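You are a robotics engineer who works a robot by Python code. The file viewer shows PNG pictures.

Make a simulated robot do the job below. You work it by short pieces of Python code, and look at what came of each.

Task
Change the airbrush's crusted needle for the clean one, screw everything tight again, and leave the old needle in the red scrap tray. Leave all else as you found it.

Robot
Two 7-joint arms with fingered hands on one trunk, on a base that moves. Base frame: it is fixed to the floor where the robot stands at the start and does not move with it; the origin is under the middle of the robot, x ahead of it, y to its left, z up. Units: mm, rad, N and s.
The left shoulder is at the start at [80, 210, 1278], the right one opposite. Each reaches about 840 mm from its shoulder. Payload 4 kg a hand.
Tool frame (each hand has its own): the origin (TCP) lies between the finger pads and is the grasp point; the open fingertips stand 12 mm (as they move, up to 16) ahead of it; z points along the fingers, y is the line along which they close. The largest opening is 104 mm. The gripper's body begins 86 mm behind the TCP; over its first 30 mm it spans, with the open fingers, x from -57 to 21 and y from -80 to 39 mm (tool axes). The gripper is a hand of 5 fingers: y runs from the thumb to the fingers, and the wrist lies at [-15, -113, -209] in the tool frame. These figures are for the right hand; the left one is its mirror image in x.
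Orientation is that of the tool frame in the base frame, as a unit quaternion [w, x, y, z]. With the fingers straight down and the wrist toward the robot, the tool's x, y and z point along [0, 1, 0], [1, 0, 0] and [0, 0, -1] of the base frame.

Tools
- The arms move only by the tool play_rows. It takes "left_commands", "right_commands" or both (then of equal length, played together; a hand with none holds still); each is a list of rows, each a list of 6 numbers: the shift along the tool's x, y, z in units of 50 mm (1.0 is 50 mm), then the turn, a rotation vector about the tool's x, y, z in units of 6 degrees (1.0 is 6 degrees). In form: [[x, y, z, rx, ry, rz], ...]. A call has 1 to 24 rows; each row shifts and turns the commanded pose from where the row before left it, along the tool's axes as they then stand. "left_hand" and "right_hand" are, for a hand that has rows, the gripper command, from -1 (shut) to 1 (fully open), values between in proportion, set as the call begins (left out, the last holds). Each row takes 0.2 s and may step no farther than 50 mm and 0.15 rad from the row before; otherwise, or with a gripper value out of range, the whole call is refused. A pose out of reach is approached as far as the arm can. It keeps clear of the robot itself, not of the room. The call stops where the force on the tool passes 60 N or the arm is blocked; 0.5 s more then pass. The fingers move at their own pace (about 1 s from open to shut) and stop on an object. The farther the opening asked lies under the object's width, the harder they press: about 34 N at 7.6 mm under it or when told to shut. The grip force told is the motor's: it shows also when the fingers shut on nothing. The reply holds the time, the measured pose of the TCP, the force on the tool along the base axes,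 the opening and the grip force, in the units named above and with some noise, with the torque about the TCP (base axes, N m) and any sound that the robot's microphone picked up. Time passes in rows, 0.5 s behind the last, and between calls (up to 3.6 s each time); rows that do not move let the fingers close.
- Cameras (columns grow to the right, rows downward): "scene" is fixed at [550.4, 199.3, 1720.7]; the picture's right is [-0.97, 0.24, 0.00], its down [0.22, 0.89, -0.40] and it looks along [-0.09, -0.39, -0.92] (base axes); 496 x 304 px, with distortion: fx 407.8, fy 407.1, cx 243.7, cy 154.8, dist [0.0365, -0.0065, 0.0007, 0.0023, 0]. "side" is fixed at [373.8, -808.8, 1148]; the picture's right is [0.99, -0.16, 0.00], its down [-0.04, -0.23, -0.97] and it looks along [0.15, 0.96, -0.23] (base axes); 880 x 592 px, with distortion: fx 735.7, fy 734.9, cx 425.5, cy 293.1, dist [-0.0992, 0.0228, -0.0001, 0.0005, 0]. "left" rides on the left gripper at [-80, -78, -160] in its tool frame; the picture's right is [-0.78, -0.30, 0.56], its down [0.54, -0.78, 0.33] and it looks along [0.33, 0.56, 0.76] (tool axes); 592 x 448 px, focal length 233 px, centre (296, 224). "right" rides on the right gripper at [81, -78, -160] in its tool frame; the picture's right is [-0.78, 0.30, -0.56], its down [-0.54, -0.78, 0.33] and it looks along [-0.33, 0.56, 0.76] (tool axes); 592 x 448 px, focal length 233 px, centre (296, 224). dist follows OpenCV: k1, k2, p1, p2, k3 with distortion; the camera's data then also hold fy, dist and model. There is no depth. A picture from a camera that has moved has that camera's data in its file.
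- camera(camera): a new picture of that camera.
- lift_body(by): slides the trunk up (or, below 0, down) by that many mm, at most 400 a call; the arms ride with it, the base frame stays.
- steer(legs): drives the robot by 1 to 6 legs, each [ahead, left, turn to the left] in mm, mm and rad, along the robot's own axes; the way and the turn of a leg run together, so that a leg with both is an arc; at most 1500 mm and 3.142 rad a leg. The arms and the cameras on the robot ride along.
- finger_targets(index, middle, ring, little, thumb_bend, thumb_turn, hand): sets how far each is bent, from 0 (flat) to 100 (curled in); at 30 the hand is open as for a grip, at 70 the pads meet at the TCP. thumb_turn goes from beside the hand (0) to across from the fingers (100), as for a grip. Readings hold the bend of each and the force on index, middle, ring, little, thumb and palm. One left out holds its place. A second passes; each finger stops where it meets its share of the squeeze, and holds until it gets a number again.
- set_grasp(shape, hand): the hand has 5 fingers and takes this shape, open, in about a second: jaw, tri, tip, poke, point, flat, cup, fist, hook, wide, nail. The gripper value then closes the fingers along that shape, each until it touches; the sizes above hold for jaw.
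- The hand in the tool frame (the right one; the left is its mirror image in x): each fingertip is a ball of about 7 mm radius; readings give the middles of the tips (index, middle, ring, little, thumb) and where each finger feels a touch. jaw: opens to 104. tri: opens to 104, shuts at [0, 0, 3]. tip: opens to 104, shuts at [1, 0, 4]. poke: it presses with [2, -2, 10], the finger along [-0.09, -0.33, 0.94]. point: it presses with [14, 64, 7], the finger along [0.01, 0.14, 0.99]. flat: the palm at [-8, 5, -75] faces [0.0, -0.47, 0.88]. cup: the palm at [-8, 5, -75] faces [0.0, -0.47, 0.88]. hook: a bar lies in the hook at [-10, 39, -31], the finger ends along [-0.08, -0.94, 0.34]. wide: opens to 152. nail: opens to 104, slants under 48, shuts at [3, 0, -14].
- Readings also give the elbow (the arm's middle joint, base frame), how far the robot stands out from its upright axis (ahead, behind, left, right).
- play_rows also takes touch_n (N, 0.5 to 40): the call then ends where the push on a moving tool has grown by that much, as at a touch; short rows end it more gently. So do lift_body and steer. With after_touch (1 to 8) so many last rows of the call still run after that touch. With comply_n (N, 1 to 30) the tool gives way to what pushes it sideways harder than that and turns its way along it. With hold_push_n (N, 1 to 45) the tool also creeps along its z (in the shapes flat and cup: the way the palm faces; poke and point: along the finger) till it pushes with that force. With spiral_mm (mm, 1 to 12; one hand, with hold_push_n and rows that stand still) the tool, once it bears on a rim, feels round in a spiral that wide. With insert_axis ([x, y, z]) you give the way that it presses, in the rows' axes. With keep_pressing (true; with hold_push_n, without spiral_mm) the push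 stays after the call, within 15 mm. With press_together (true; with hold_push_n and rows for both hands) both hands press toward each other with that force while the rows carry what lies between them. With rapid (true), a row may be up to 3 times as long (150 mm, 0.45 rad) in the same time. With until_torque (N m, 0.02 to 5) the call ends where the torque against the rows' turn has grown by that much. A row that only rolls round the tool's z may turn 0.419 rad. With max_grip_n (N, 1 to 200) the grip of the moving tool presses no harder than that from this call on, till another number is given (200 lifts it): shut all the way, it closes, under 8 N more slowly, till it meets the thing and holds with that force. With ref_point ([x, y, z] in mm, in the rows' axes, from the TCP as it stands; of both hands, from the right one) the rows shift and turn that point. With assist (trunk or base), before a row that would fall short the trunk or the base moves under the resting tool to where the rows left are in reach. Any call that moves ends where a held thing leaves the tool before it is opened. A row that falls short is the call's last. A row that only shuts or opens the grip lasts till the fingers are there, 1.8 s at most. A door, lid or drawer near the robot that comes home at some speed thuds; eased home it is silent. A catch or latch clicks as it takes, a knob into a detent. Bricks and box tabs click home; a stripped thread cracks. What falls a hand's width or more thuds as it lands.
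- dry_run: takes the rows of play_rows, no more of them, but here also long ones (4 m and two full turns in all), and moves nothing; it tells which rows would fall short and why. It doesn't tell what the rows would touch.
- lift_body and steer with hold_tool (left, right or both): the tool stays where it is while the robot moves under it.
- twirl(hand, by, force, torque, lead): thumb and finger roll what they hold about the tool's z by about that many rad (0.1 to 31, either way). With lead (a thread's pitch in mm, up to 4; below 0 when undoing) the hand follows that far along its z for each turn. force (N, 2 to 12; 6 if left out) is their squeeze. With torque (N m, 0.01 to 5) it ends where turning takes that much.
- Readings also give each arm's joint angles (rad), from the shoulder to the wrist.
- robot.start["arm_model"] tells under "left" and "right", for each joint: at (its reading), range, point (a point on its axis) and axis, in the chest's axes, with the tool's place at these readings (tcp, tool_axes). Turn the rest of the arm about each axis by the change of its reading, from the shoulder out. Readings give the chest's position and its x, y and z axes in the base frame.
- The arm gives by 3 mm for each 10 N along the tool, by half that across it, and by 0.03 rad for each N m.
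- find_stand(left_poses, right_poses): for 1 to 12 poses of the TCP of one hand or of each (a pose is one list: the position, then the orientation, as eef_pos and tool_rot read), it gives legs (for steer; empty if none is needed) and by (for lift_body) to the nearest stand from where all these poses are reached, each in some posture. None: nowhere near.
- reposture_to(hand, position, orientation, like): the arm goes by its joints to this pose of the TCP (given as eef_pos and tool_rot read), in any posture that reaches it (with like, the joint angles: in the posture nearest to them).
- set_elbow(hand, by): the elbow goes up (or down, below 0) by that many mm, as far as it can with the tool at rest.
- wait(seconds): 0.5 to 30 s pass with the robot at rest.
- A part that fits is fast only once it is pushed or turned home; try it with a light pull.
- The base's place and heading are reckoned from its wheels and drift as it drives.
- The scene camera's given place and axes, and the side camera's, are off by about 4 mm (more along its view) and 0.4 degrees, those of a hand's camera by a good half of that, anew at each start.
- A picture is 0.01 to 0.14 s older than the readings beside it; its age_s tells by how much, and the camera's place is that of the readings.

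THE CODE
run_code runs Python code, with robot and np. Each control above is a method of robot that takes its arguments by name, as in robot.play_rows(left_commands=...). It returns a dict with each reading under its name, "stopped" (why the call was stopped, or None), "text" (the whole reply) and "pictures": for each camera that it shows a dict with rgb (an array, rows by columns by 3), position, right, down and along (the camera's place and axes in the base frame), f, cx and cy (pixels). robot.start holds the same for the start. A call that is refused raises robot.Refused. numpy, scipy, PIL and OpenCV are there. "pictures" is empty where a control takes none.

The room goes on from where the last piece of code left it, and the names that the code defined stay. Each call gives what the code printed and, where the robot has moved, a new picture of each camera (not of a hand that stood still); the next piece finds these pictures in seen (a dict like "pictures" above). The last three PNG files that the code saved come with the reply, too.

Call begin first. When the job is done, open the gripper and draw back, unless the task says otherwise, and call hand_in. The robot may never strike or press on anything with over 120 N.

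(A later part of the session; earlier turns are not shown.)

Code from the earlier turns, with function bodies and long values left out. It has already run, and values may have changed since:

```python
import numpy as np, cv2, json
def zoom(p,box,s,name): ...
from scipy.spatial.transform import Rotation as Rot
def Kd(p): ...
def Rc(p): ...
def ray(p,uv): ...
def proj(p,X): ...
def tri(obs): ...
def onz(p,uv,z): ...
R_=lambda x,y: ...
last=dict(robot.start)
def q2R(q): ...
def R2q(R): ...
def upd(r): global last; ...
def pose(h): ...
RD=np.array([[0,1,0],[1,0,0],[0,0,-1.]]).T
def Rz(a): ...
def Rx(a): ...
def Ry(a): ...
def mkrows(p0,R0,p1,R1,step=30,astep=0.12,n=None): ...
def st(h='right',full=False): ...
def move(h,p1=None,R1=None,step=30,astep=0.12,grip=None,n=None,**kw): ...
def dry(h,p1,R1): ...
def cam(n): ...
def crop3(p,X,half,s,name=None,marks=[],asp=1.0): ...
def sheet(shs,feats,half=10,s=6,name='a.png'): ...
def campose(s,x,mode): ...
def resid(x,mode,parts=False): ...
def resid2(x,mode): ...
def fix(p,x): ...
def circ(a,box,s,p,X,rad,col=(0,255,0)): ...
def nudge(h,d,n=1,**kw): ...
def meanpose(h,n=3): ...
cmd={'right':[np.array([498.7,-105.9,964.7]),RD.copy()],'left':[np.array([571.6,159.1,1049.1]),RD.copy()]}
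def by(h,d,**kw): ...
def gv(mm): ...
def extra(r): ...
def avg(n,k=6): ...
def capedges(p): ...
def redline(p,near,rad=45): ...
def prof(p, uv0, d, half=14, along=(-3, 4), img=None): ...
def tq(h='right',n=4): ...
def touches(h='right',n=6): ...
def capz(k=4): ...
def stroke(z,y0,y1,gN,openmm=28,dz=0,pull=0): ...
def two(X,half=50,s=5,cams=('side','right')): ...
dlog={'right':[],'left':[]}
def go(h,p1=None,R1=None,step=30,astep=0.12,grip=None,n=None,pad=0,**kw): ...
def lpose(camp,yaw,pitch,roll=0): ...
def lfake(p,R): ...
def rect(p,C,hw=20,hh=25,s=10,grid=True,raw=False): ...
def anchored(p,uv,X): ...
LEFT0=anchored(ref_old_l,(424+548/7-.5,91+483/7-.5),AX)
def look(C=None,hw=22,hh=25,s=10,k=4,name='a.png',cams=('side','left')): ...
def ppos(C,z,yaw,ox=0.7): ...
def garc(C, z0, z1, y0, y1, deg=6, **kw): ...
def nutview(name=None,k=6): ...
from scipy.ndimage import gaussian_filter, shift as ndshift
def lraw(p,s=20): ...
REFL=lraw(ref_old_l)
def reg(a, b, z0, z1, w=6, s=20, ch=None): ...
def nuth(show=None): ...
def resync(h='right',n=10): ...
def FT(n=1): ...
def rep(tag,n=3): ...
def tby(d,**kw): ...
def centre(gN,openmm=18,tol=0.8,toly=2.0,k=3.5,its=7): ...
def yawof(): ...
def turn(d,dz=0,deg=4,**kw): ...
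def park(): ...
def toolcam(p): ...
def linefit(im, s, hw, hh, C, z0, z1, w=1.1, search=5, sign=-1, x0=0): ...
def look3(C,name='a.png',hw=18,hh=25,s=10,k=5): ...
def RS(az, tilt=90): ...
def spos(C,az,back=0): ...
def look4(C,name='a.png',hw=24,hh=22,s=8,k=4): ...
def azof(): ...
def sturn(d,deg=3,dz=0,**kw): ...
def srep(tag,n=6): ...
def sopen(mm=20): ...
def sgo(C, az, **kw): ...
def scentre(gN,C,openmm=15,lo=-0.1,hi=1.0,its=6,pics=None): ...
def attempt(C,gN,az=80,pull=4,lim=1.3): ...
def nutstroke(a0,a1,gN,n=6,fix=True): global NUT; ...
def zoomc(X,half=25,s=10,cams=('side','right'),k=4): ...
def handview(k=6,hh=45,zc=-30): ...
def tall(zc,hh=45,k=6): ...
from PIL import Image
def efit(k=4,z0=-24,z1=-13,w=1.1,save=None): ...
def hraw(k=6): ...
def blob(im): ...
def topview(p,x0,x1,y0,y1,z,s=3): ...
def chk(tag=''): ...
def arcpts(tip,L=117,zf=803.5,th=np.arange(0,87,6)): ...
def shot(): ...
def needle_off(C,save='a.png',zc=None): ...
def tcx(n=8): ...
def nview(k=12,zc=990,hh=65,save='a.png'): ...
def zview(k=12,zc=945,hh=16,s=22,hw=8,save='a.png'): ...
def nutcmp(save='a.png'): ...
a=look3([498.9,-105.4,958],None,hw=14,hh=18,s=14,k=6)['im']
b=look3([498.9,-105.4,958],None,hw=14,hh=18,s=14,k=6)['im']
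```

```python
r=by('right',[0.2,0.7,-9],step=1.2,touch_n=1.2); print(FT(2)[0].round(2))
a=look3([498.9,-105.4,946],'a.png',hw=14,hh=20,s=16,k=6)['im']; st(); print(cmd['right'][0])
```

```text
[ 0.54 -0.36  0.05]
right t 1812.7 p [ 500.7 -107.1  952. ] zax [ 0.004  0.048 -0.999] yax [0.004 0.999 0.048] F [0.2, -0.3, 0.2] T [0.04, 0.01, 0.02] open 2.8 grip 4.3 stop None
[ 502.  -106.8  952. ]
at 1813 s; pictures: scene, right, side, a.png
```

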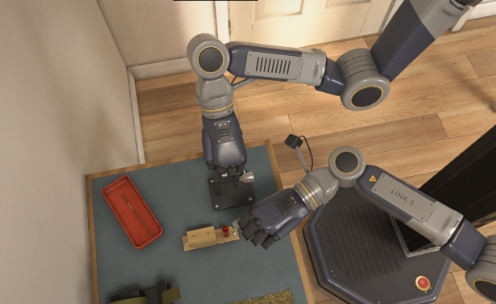

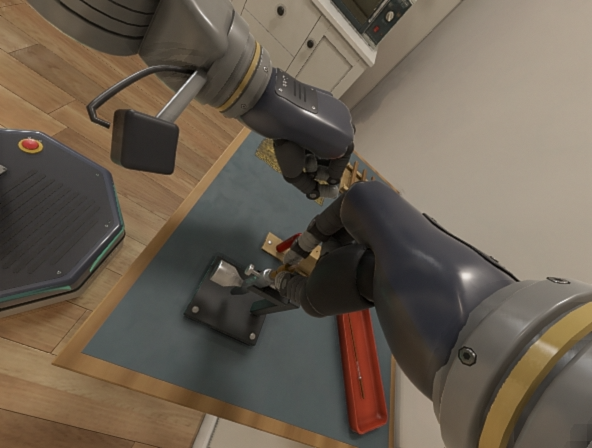

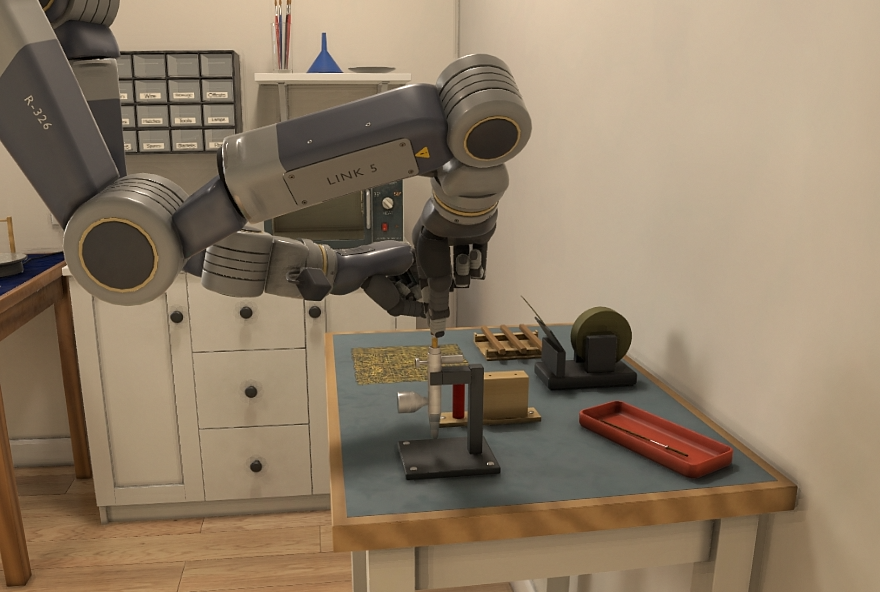

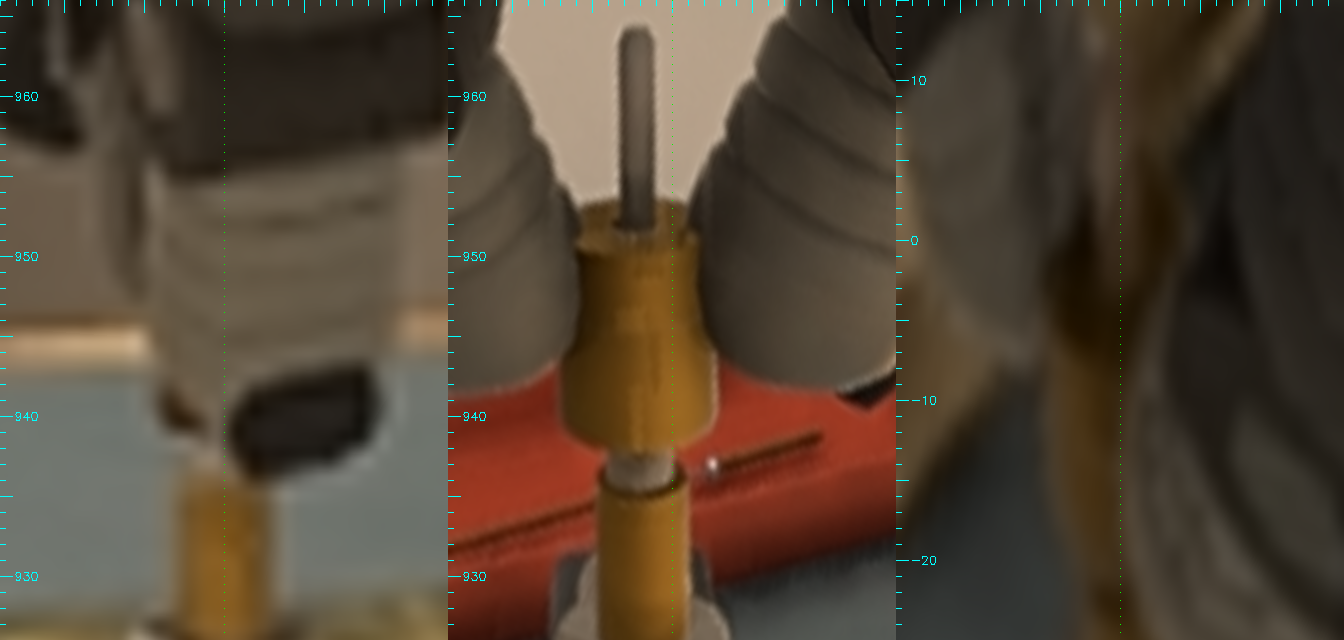

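```python
r=by('right',[-0.4,-0.25,-2],step=1,touch_n=1.5); print(FT(2)[0].round(2))
r=by('right',[0,0,-5.5],step=0.6,touch_n=1.2); print(FT(3)[0].round(2)); extra(r)
a=look3([498.9,-105.4,946],'a.png',hw=14,hh=20,s=16,k=6)['im']; st(); print(cmd['right'][0])
```

```text
[-0.14 -0.07  0.03]
STOP stopped in row 9 (right hand): the force on the tool changed by as much as was asked; the commanded pose now lies on the row's line, as far along as the tool got
[ 0.22  0.62 -0.47]
right_touch: [[0.9, 4.3, 3.8], -, -, -, [0.5, -5.8, 2.7]]
stopped in row 9 (right hand): the force on the tool changed by as much as was asked; the commanded pose now lies on the row's line, as far along as the tool got
right t 1818.8 p [ 500.2 -106.6  949.4] zax [ 0.004  0.048 -0.999] yax [0.004 0.999 0.048] F [-0.3, 1.1, 1.3] T [-0.01, -0.01, -0.04] open 4.3 grip 4.1 stop None
[ 501.6    -107.05    948.8375]
at 1819 s; pictures: scene, right, side, a.png
```

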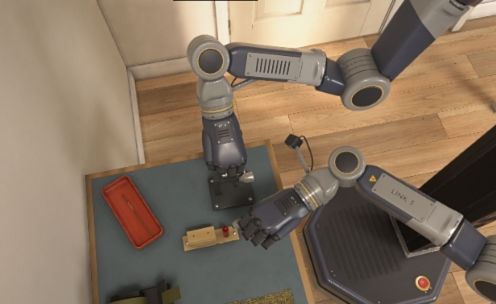

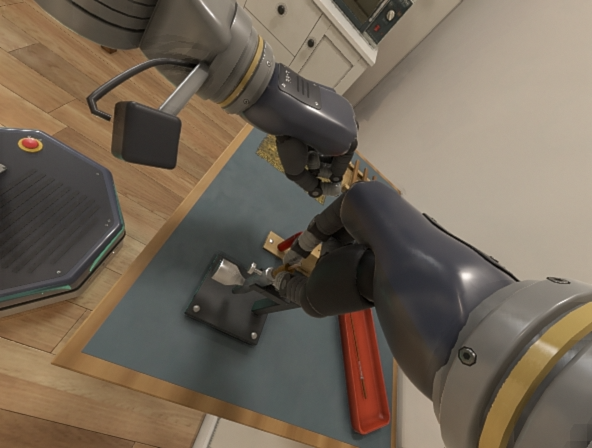

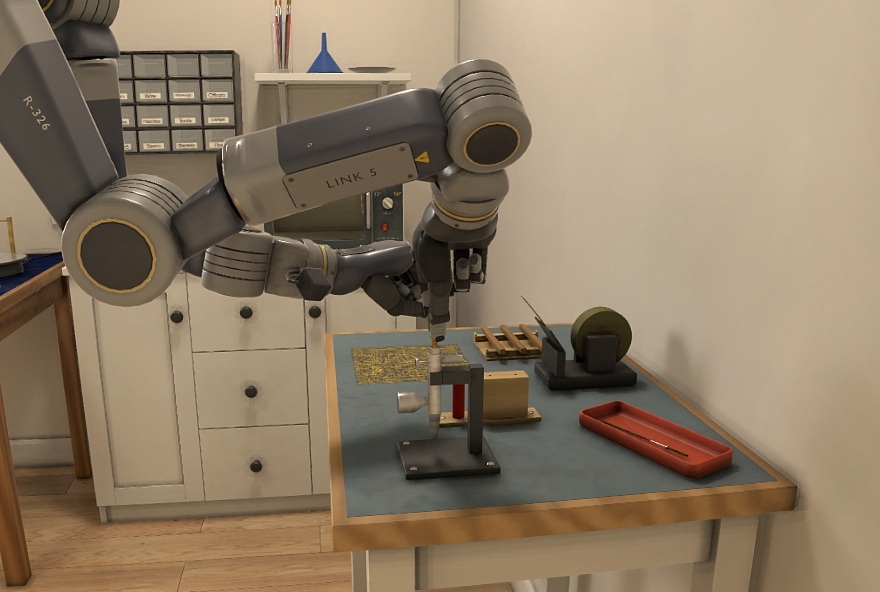

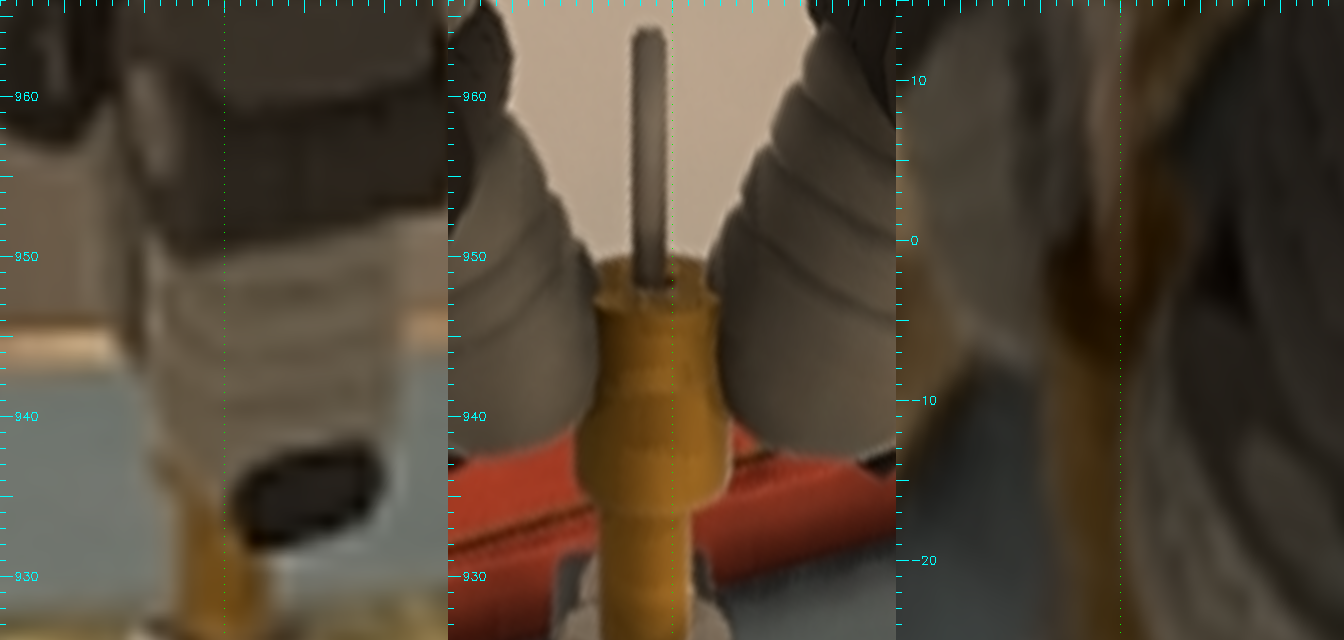

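```python
r=by('right',[0,0.6,0.2],n=2); print(FT(2)[0].round(2))
a=look3([498.9,-105.4,940],None,hw=14,hh=14,s=16,k=6)['im']
r=by('right',[0,0,-4.0],step=0.5,touch_n=1.5); print(FT(3)[0].round(2)); extra(r)
b=look3([498.9,-105.4,940],None,hw=14,hh=14,s=16,k=6)['im']; st(); print(cmd['right'][0])
Image.fromarray(np.vstack([a,b])).save('a.png')
```

```text
[-0.11  0.02  0.15]
STOP stopped in row 7 (right hand): the force on the tool changed by as much as was asked; the commanded pose now lies on the row's line, as far along as the tool got
[0.33 0.22 0.68]
right_touch: [[0.7, 3.7, 4.2], -, -, -, [0.6, -5.2, 5.0]]
stopped in row 7 (right hand): the force on the tool changed by as much as was asked; the commanded pose now lies on the row's line, as far along as the tool got
right t 1823.9 p [ 499.7 -105.9  945.5] zax [ 0.004  0.048 -0.999] yax [0.004 0.999 0.048] F [-0.4, 0.4, -0.7] T [-0.01, 0.0, 0.02] open 4.2 grip 3.9 stop None
[ 501.6    -106.45    945.0375]
at 1824 s; pictures: scene, side, a.png
```

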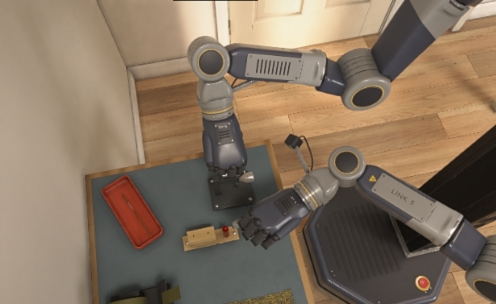

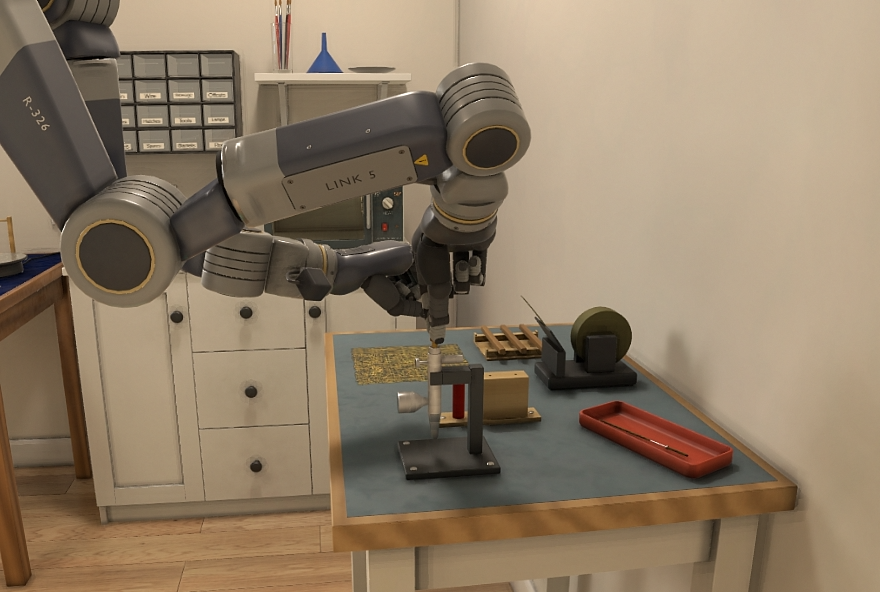

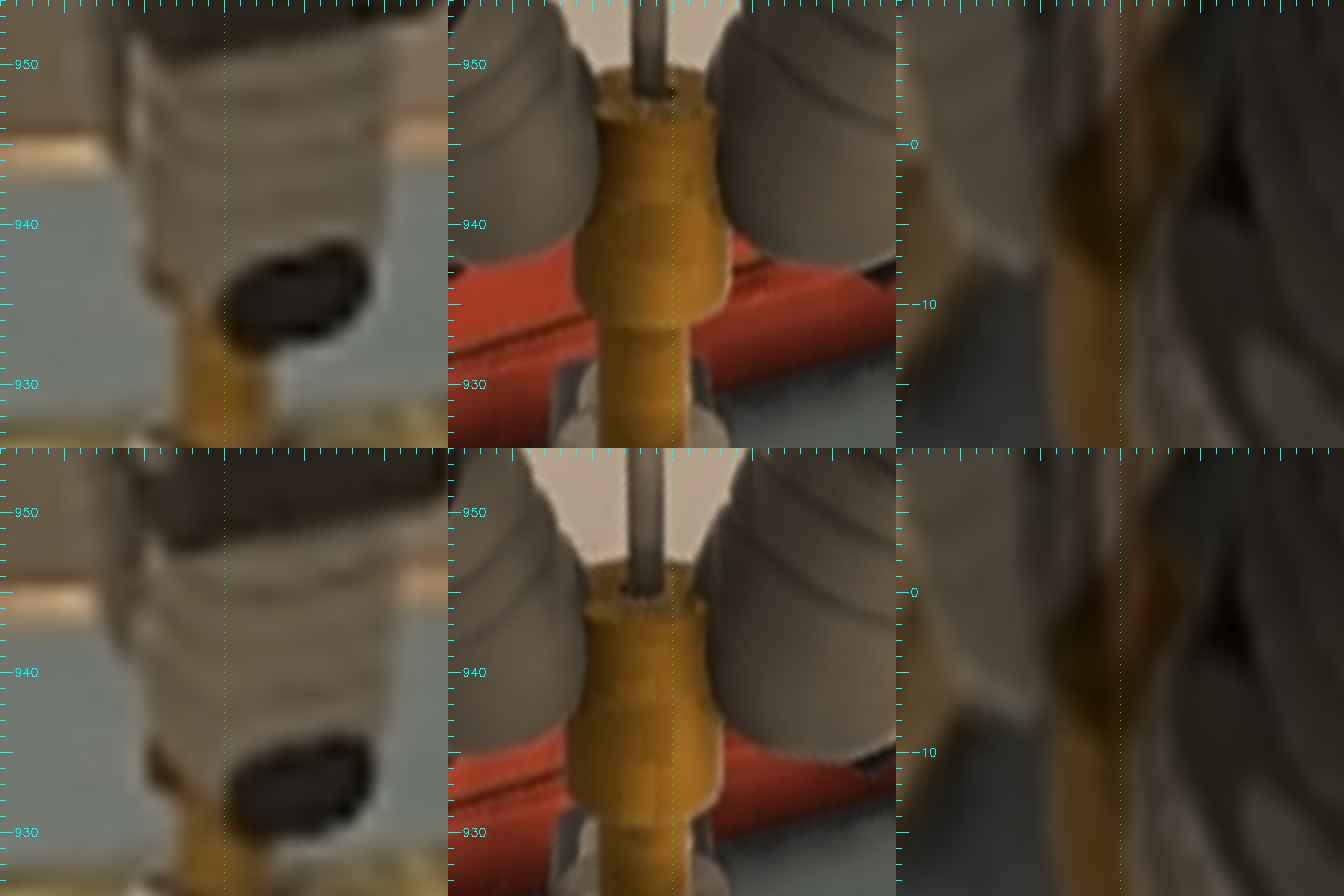

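```python
def vturn(d,po=(0.7,-0.4,4.0),deg=5,dz=0,**kw):
    po=np.array(po,float); p0,R0=cmd['right']; C=p0+R0@po; n=max(1,int(np.ceil(abs(d)/deg))); rows=[]; pa,Ra=p0,R0
    for i in range(1,n+1):
        R1=Rz(d*i/n)@R0; p1=C+[0,0,dz*i/n]-R1@po; rows+=mkrows(pa,Ra,p1,R1,n=1); pa,Ra=p1,R1
    r=upd(robot.play_rows(right_commands=rows,**kw))
    if r['stopped']: print('STOP',r['stopped']); pm,Rm=pose('right'); cmd['right']=[pm-np.mean(dlog['right'][-6:],0),Rm]
    else: cmd['right']=[pa,Ra]
    if any(w in r['text'] for w in ('sound','click','crack','thud')): extra(r)
    return r
by('right',[0,0,-0.6],n=1); rep('pressed',2)
for i in range(3):
    vturn(-30,deg=4,dz=-0.1); rep('turn',2); print(last.get('right_touch'))
go('right',grip=gv(22),n=4)
L=look3([498.9,-105.4,940],'a.png',hw=18,hh=20,s=14,k=6); st()
```

```text
pressed F [0.7 0.2 0.6] Tz -0.006 N 4.4 4.4 4.2 open 4.3
turn F [-0.3 -0.3  0.4] Tz -0.001 N 4.0 4.3 4.9 open 4.5
[[1.6, 4.1, 3.9], None, None, None, [1.0, -4.8, 4.3]]
turn F [-1.3 -2.2 -0. ] Tz -0.010 N 3.7 3.0 5.2 open 2.7
[[0.9, 3.6, 3.4], None, None, None, [1.4, -5.7, 4.3]]
turn F [-1.2 -1.3  0.1] Tz -0.005 N 4.2 3.7 4.8 open 2.5
[[1.2, 3.5, 3.8], None, None, None, [0.8, -5.2, 4.3]]
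right t 1837.0 p [ 500.7 -106.1  945.5] zax [ 0.055  0.001 -0.998] yax [ 0.998 -0.004  0.055] F [0.4, 0.2, 0.1] T [-0.01, -0.01, -0.02] open 19.0 grip 0.1 stop None
at 1837 s; pictures: scene, right, side, a.png
```

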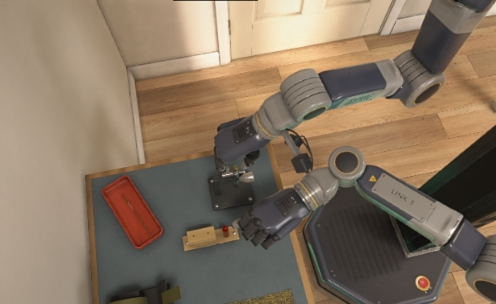

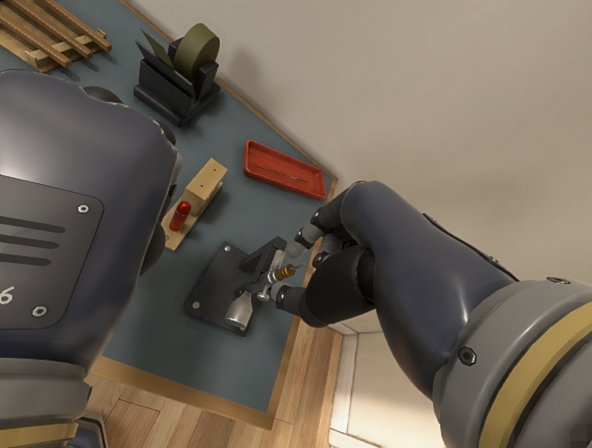

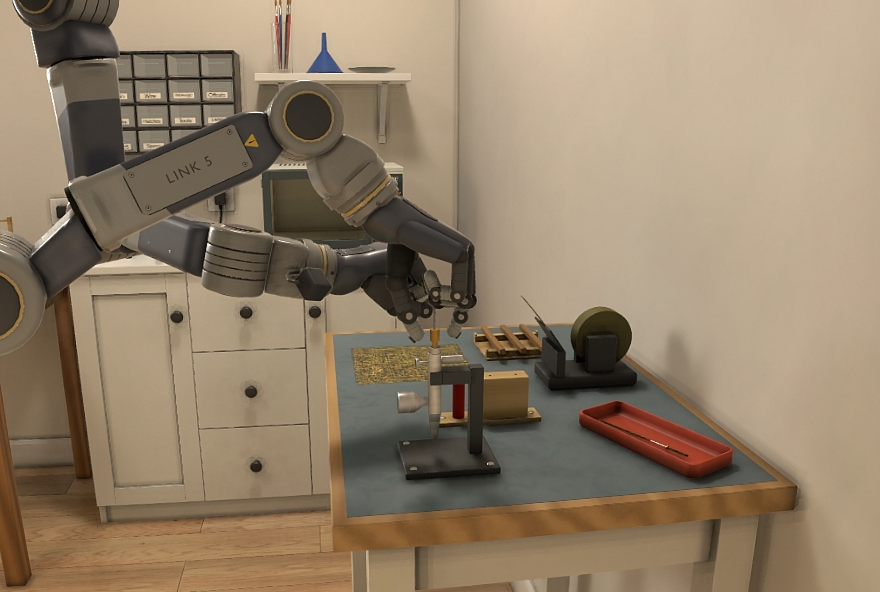

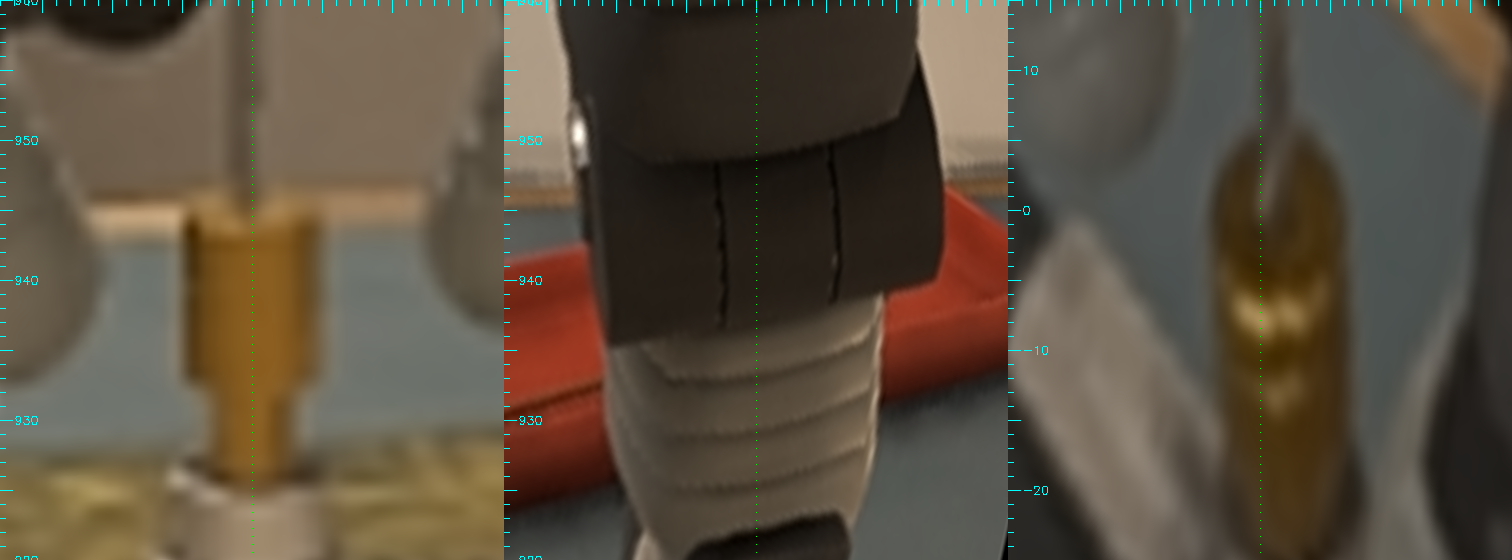

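```python
def lraw2(p,s=20,dy=2.0):
    q=dict(LEFT0); q['f32']=p['f32']; return rect(q,[498.9,-105.4+dy,938],10,30,s,raw=True)[0]
def nuth2(show=None):
    p=avg('left',8); b=lraw2(p)
    body=reg(REFL,b,913,925,7); nb=reg(REFL,b,927.6,932,3.5); nm=reg(REFL,b,934,944,4)
    print('   body',body,'nut bottom',(nb-body).round(2),'nut upper',(nm-body).round(2))
    if show: Image.fromarray(np.clip(np.hstack([REFL,ndshift(b,(body[1]*20,-body[0]*20,0),order=1)]),0,255).astype(np.uint8)).save(show)
    return b
NCX=np.array([500.3,-107.0])
def vstroke(z,gN=6,y0=90,y1=0,op=22,dz=-0.19,measure=None):
    global NCX
    go('right',grip=gv(op),n=3)
    go('right',*ppos(NCX,z,y0),astep=0.14)
    if measure: measure()
    go('right',grip=-1,n=9,max_grip_n=gN); t=touches(n=2)
    r=vturn(y1-y0,po=(0.7,-0.3,3.5),deg=6,dz=dz); t2=touches(n=2)
    print('grip',t[0],t[5-1],'end',t2[0],'Tz',t2[2][2],t2[4],t2[6],'meas-cmd',(pose('right')[0]-cmd['right'][0]).round(1))
    return t,t2
go('right',*ppos(NCX,942.8,0),astep=0.03)
for i in range(3):
    vstroke(942.8,measure=lambda: nuth2('n%d.png'%i))
go('right',grip=gv(22),n=3); go('right',*ppos(NCX,942.5,90),astep=0.14); nuth2('b.png')
L=look3([498.9,-105.4,940],'a.png',hw=18,hh=20,s=14,k=6)
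```

```text
body [ 0.5  -0.45] nut bottom [-0.2   2.15] nut upper [-0.2   2.35]
grip [[0.9, 4.0, 5.0], [-0.9, -5.0, 2.6]] [-0.3 -0.3  0.3] end [[1.3, 4.1, 5.0], [0.8, -5.1, 2.6]] Tz 0.005 [-2.4 -0.1 -0.5] 1.5 meas-cmd [-0.7  1.9  0.9]
   body [ 0.45 -0.45] nut bottom [-0.15  1.95] nut upper [-0.2   2.15]
grip [[1.5, 3.8, 3.8], [0.6, -4.9, 3.0]] [ 0.1 -0.3 -0.1] end [[1.1, 4.8, 4.1], [1.2, -4.7, 2.8]] Tz -0.01 [-0.9 -0.   0. ] 4.7 meas-cmd [-2.   1.7  1.6]
   body [ 0.5  -0.45] nut bottom [-0.15  1.8 ] nut upper [-0.15  2.  ]
grip [[0.8, 3.9, 4.1], [0.2, -4.9, 2.8]] [-0.2 -0.6 -0.4] end [[0.8, 4.6, 4.4], [-0.2, -4.4, 2.8]] Tz 0.005 [-1.3  1.7 -0.6] 2.3 meas-cmd [-2.1  2.5 -0.6]
   body [ 0.5 -0.5] nut bottom [-0.1  1.6] nut upper [-0.2   1.85]
at 1880 s; pictures: scene, right, side, n2.png, b.png, a.png
```

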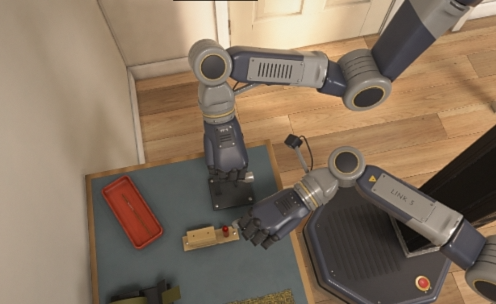

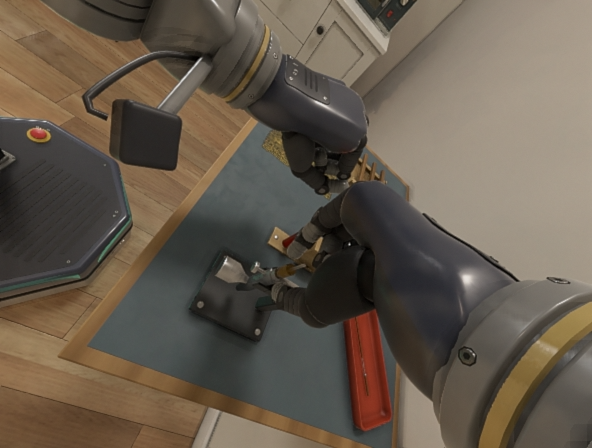

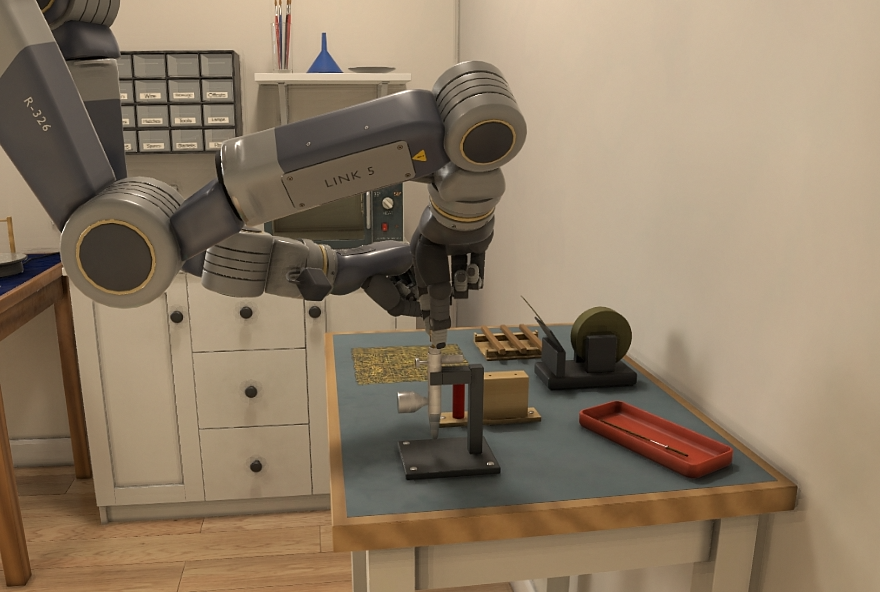

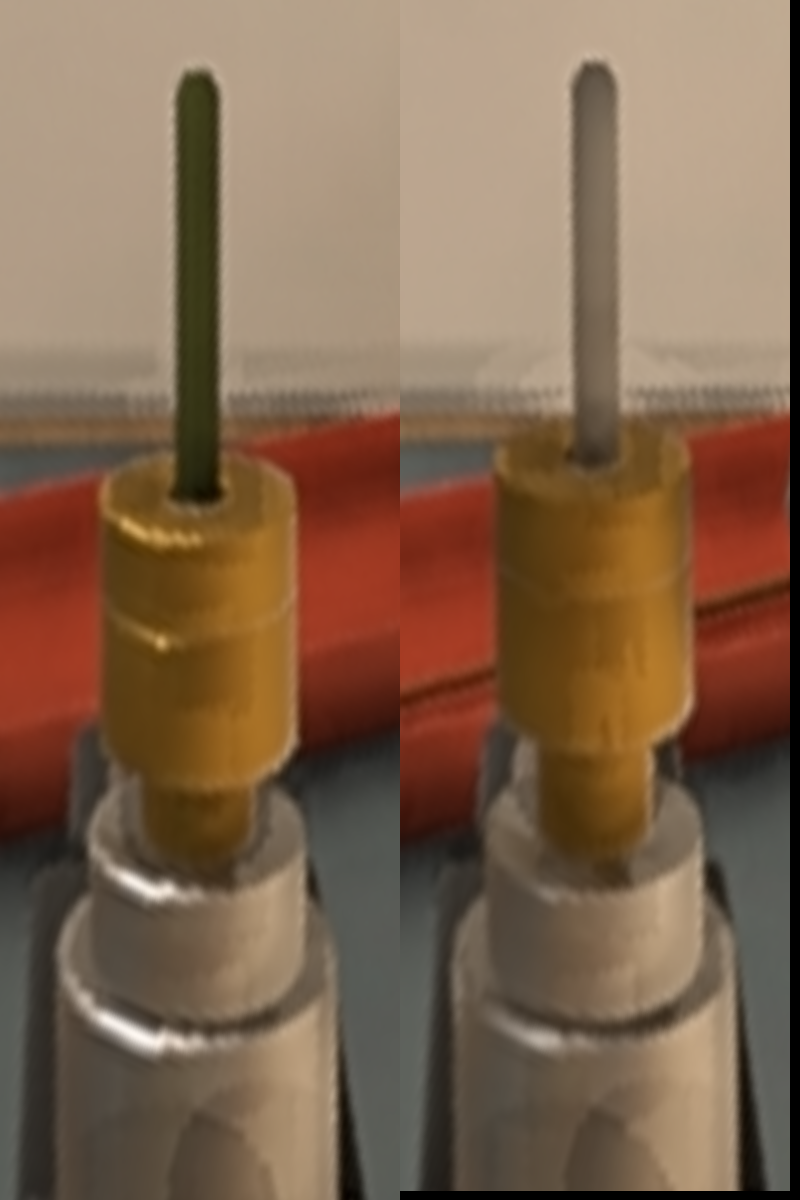

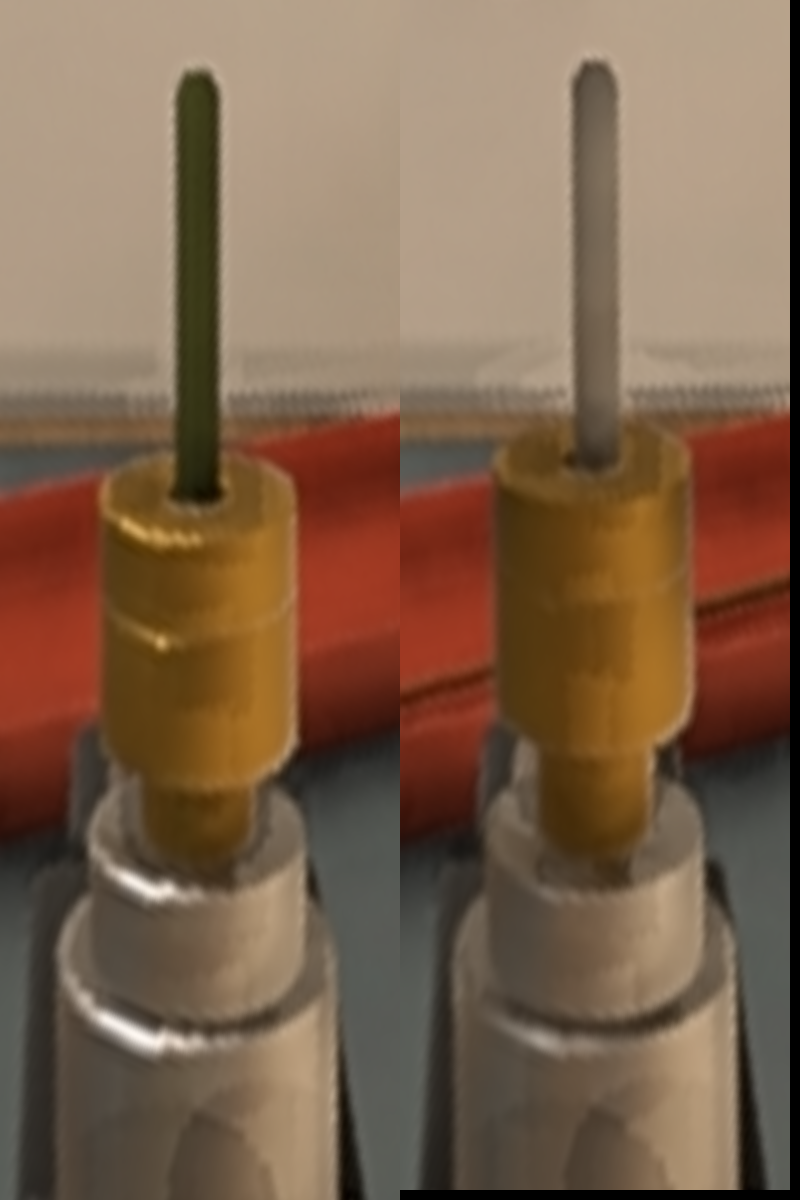

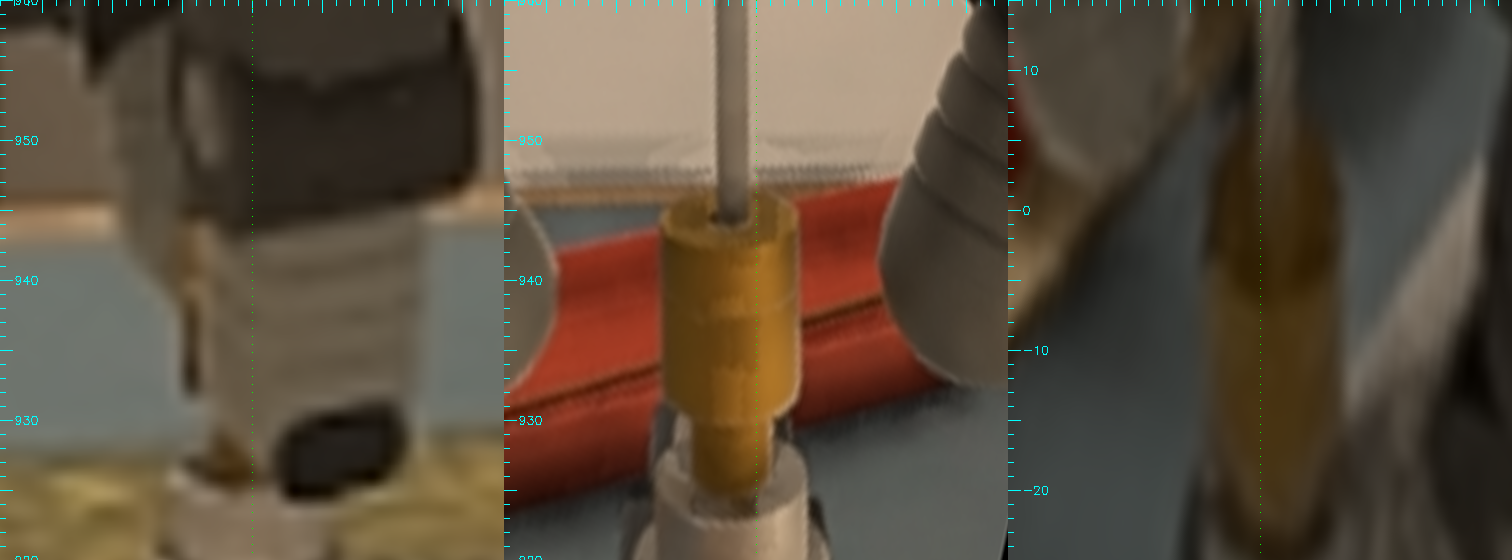

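```python
NCX=NCX+[0,-0.5]
z=942.3
for i in range(7):
    t,t2=vstroke(z,measure=nuth2); z-=0.19
    if t[0]:
        tx=(t[0][0][0]+t[0][1][0])/2
        d=(Rz(90)@RD)@np.array([np.clip((tx-0.6)*0.5,-.4,.4),np.clip(t[4][1]*0.3,-.4,.4),0]); NCX=NCX+d[:2]
    if abs(t2[2][2])>0.06: break
go('right',grip=gv(22),n=3); go('right',*ppos(NCX,z,90),astep=0.14); nuth2('b.png'); print(NCX,z)
```

```text
body [ 0.5 -0.5] nut bottom [-0.15  1.65] nut upper [-0.25  1.8 ]
grip [[0.8, 4.2, 4.2], [0.4, -4.8, 3.5]] [-1.1 -0.6  0.1] end [[-0.8, 4.4, 3.6], [-0.8, -5.4, 3.0]] Tz -0.02 [ 4.2  2.3 -0.5] 3.7 meas-cmd [-1.7  4.5  1.3]
   body [ 0.5  -0.55] nut bottom [-0.15  1.55] nut upper [-0.2   1.75]
grip [[-0.6, 3.8, 5.4], [-1.0, -6.2, 4.4]] [ 1.4 -0.4 -0.3] end [[0.8, 4.8, 3.8], [0.9, -3.9, 3.0]] Tz 0.0 [1.  2.7 0.2] 2.6 meas-cmd [-2.6  0.3  1.6]
   body [ 0.5  -0.55] nut bottom [-0.15  1.4 ] nut upper [-0.1   1.65]
grip [[1.0, 4.2, 4.2], [-0.4, -5.2, 4.1]] [-0.2 -1.5 -0.6] end [[1.2, 6.2, 5.4], [0.4, -3.8, 3.0]] Tz 0.005 [ 0.5  0.9 -0.3] 0.6 meas-cmd [-2.8  2.6  1.6]
   body [ 0.5 -0.5] nut bottom [-0.2   1.15] nut upper [-0.3  1.4]
grip [[0.6, 4.1, 5.4], [1.0, -6.1, 2.9]] [-0.5  1.5 -0.1] end [[0.2, 3.9, 5.0], [-0.4, -3.6, 3.2]] Tz 0.0 [3.6 3.4 0.2] 1.6 meas-cmd [-1.8  5.1  3. ]
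   body [ 0.5  -0.55] nut bottom [-0.2   1.05] nut upper [-0.2  1.3]
grip [[0.2, 3.8, 5.2], [-0.4, -6.1, 3.0]] [2.7 1.  0.1] end [[-0.9, 5.5, 3.8], [-0.6, -3.8, 3.2]] Tz 0.01 [ 5.  4. -0.] 2.6 meas-cmd [-2.2  4.3  3.4]
   body [ 0.45 -0.55] nut bottom [-0.1   0.95] nut upper [-0.05  1.15]
grip [[-0.1, 3.1, 5.2], [-1.2, -6.2, 2.6]] [2.6 0.4 0. ] end [[-0.4, 4.2, 5.1], [-0.4, -4.5, 3.4]] Tz -0.015 [ 4.8  3.5 -0.1] 0.2 meas-cmd [-4.1  4.5  3.6]
   body [ 0.45 -0.55] nut bottom [-0.15  0.75] nut upper [-0.1  1. ]
grip [[-1.0, 4.2, 4.1], [-1.6, -4.8, 4.5]] [ 2.5 -1.5 -0.2] end [[0.0, 6.4, 3.8], [-2.2, -2.2, 3.0]] Tz -0.03 [3.6 2.2 0. ] 2.4 meas-cmd [-4.6  4.7  3.2]
   body [ 0.45 -0.6 ] nut bottom [-0.2  0.6] nut upper [-0.15  0.85]
[ 501.9  -107.78] 940.9699999999996
at 1975 s; pictures: scene, side, b.png
```

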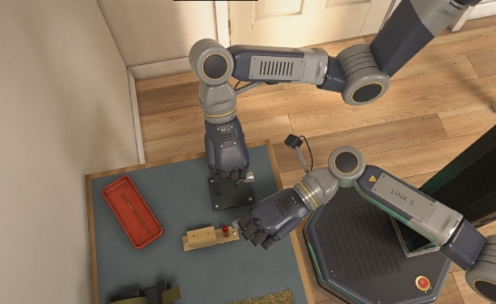

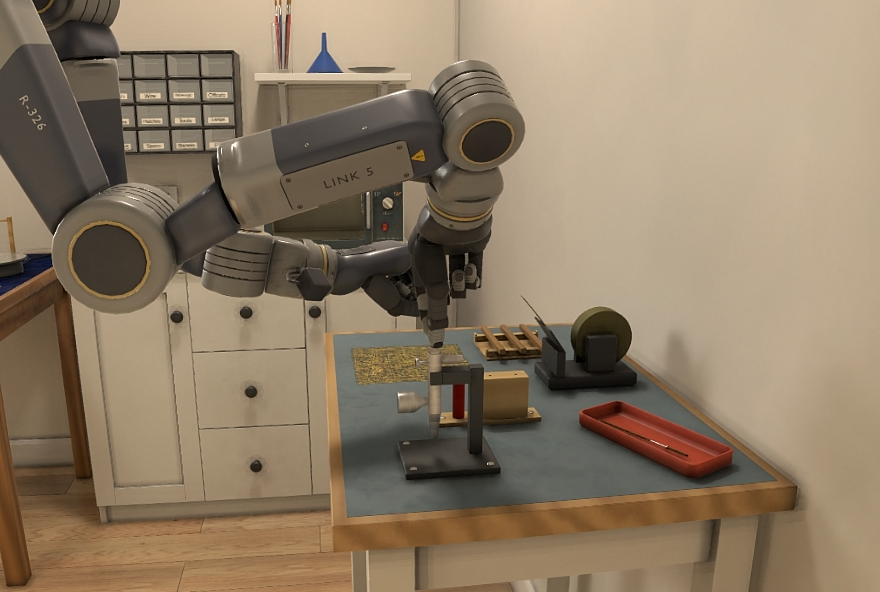

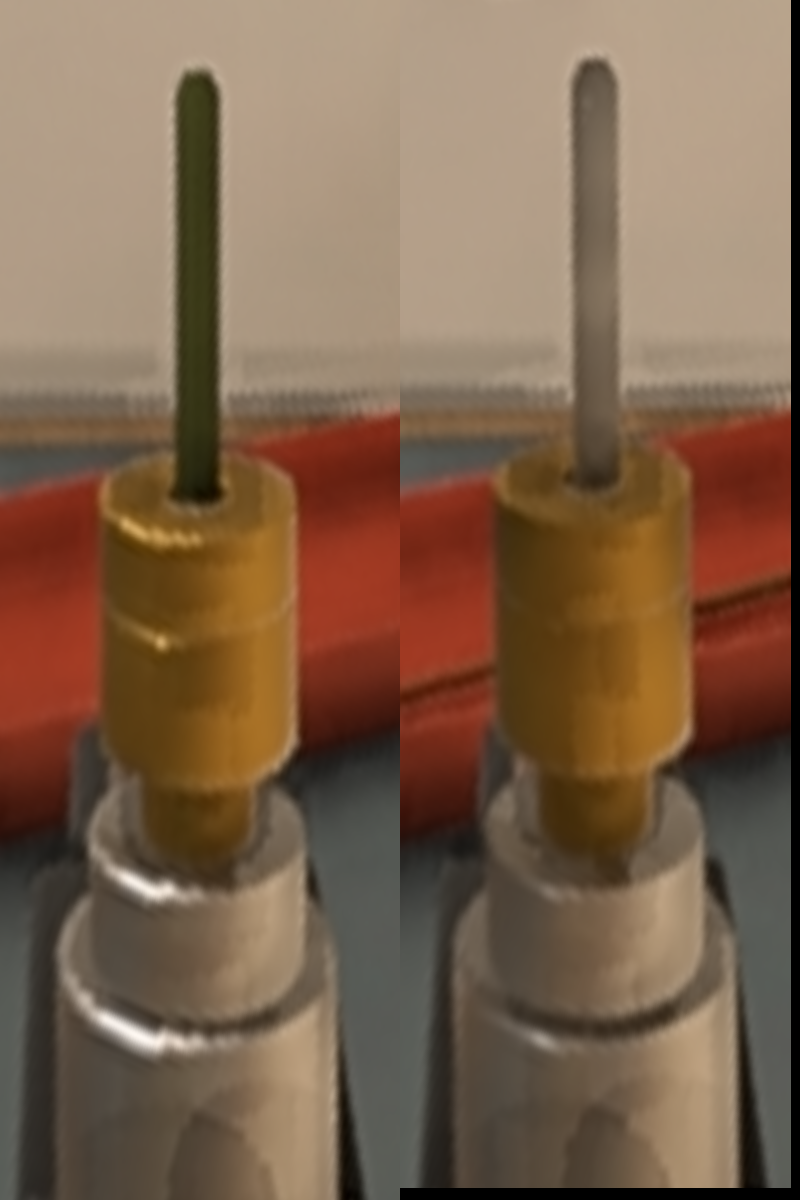

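```python
def fullsync(h='right',n=3):
    P=[];Q=[]
    for i in range(n):
        upd(robot.wait(seconds=0.5)); p,R=pose(h); P.append(p); Q.append(R)
    R=Rot.from_matrix(np.array(Q)).mean().as_matrix(); p=np.mean(P,0)
    print('sync dp',(p-cmd[h][0]).round(1),'dR deg',np.degrees(Rot.from_matrix(R@cmd[h][1].T).as_rotvec()).round(2))
    cmd[h]=[p,R]; dlog[h][:]=[np.zeros(3)]
by('right',[0,0,65],step=15); fullsync()
go('right',[499,-180,1020],RD,step=20,astep=0.14); st(full=True)
print(dry('right',[499,-180,1010],RS(85))[:200])
go('right',[499,-180,1010],RS(85),astep=0.13); st(full=True); print(last['right_elbow'])
NUT=np.array([498.7,-106.5,937.3])
print(dry('right',*spos(NUT,85,60))[:200])
```

```text
sync dp [-6.3  1.2  3. ] dR deg [-0.   -0.23 -0.11]
right t 1980.4 p [ 500.  -179.  1019.9] zax [ 0.001  0.001 -1.   ] yax [ 1.    -0.     0.001] F [-0.2, 0.6, 0.7] T [0.01, 0.03, -0.02] open 20.0 grip 0.0 stop None
  tips [[-0.6, 18.1, 4.7], [-8.4, -3.9, -47.6], [-24.6, -7.3, -55.8], [-35.9, -8.1, -62.5], [0.2, -19.0, 3.4]] ff [0.0, 0.1, 0.0, 0.0, 0.0, 0.1] bend [60.0, 93.0, 95.0, 96.0, 62.0, 100.0] j [-0.302, 0.36, 0.293, 1.902, -0.096, -1.595, -0.044]
every row is in reach
right fingertips at the last pose, as now bent (base frame): [[517.0, -177.0, 1010.0], [491.0, -226.0, 1001.0], [487.0, -234.0, 985.0], [486.0, -241.0, 974.0], [480.0, -175.0, 10
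right t 1984.1 p [ 500.7 -178.2 1008.1] zax [ 0.088  0.996 -0.   ] yax [ 0.996 -0.088 -0.002] F [0.3, -0.7, -0.5] T [-0.03, 0.0, 0.03] open 20.0 grip 0.0 stop None
  tips [[-0.6, 18.1, 4.7], [-8.4, -3.9, -47.6], [-24.6, -7.3, -55.8], [-35.9, -8.1, -62.5], [0.2, -19.0, 3.4]] ff [0.0, 0.0, 0.0, 0.0, 0.0, 0.0] bend [60.0, 93.0, 95.0, 96.0, 62.0, 100.0] j [-0.134, 0.23, 0.841, 1.267, 1.408, -1.504, -0.148]
[130.5, -187.3, 1016.9]
every row is in reach
right fingertips at the last pose, as now bent (base frame): [[511.0, -168.0, 938.0], [485.0, -217.0, 929.0], [481.0, -225.0, 913.0], [480.0, -232.0, 902.0], [474.0, -166.0, 938.
at 1984 s; pictures: scene, right, side
```

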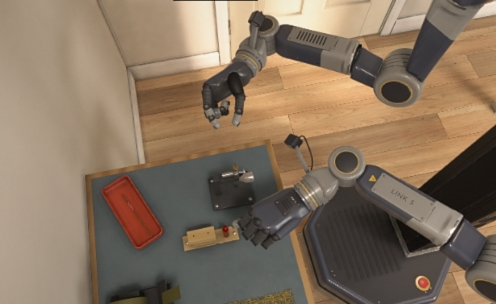

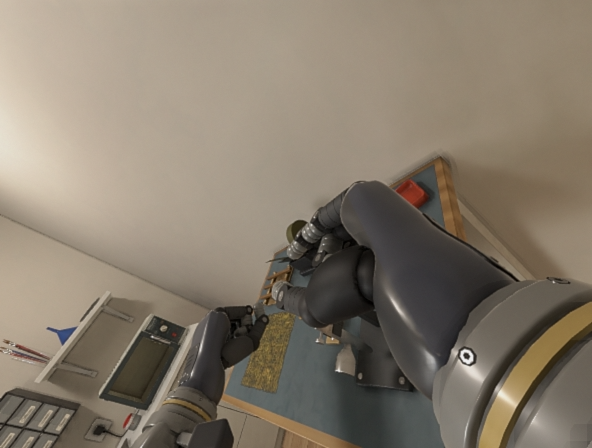

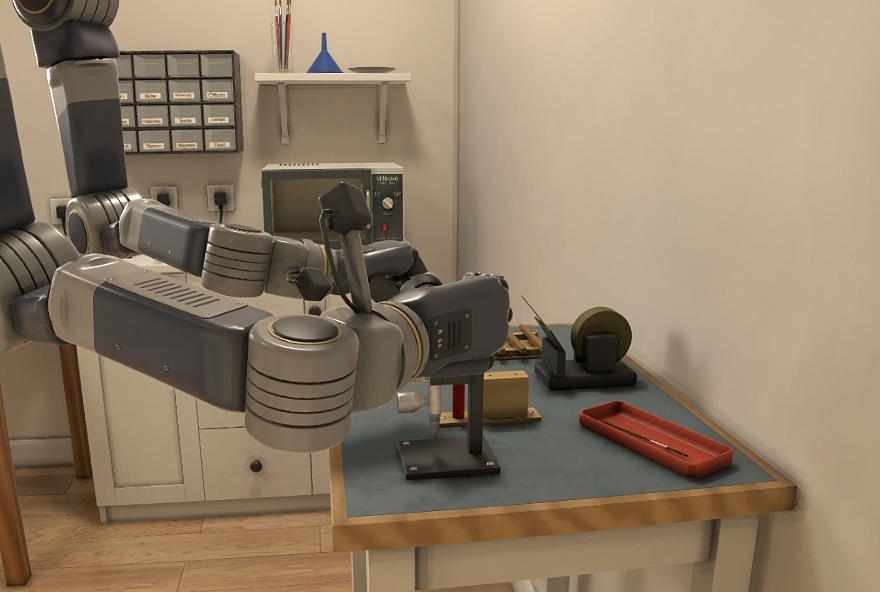

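```python
go('right',*spos(NUT,85,60),step=15); fullsync()
go('right',*spos(NUT,85,18),step=8,touch_n=4); st()
a=look4([498.9,-105.4,938],None)['im']
r=go('right',*spos(NUT,85,0),step=3,touch_n=3); st()
b=look4([498.9,-105.4,938],None)['im']
Image.fromarray(np.vstack([a,b])).save('a.png')
```

```text
sync dp [ 1.6  1.5 -1.5] dR deg [ 0.11 -0.   -0.04]
right t 1988.9 p [ 498.8 -128.7  938.1] zax [0.089 0.996 0.003] yax [ 0.996 -0.089  0.001] F [-0.7, -0.7, 0.5] T [-0.03, -0.01, 0.0] open 20.0 grip 0.0 stop None
right t 1990.7 p [ 498.  -109.3  939. ] zax [0.088 0.996 0.002] yax [ 0.996 -0.088 -0.   ] F [0.0, -0.3, -0.3] T [0.01, -0.02, -0.02] open 20.0 grip 0.0 stop None
at 1991 s; pictures: scene, right, side, a.png
```

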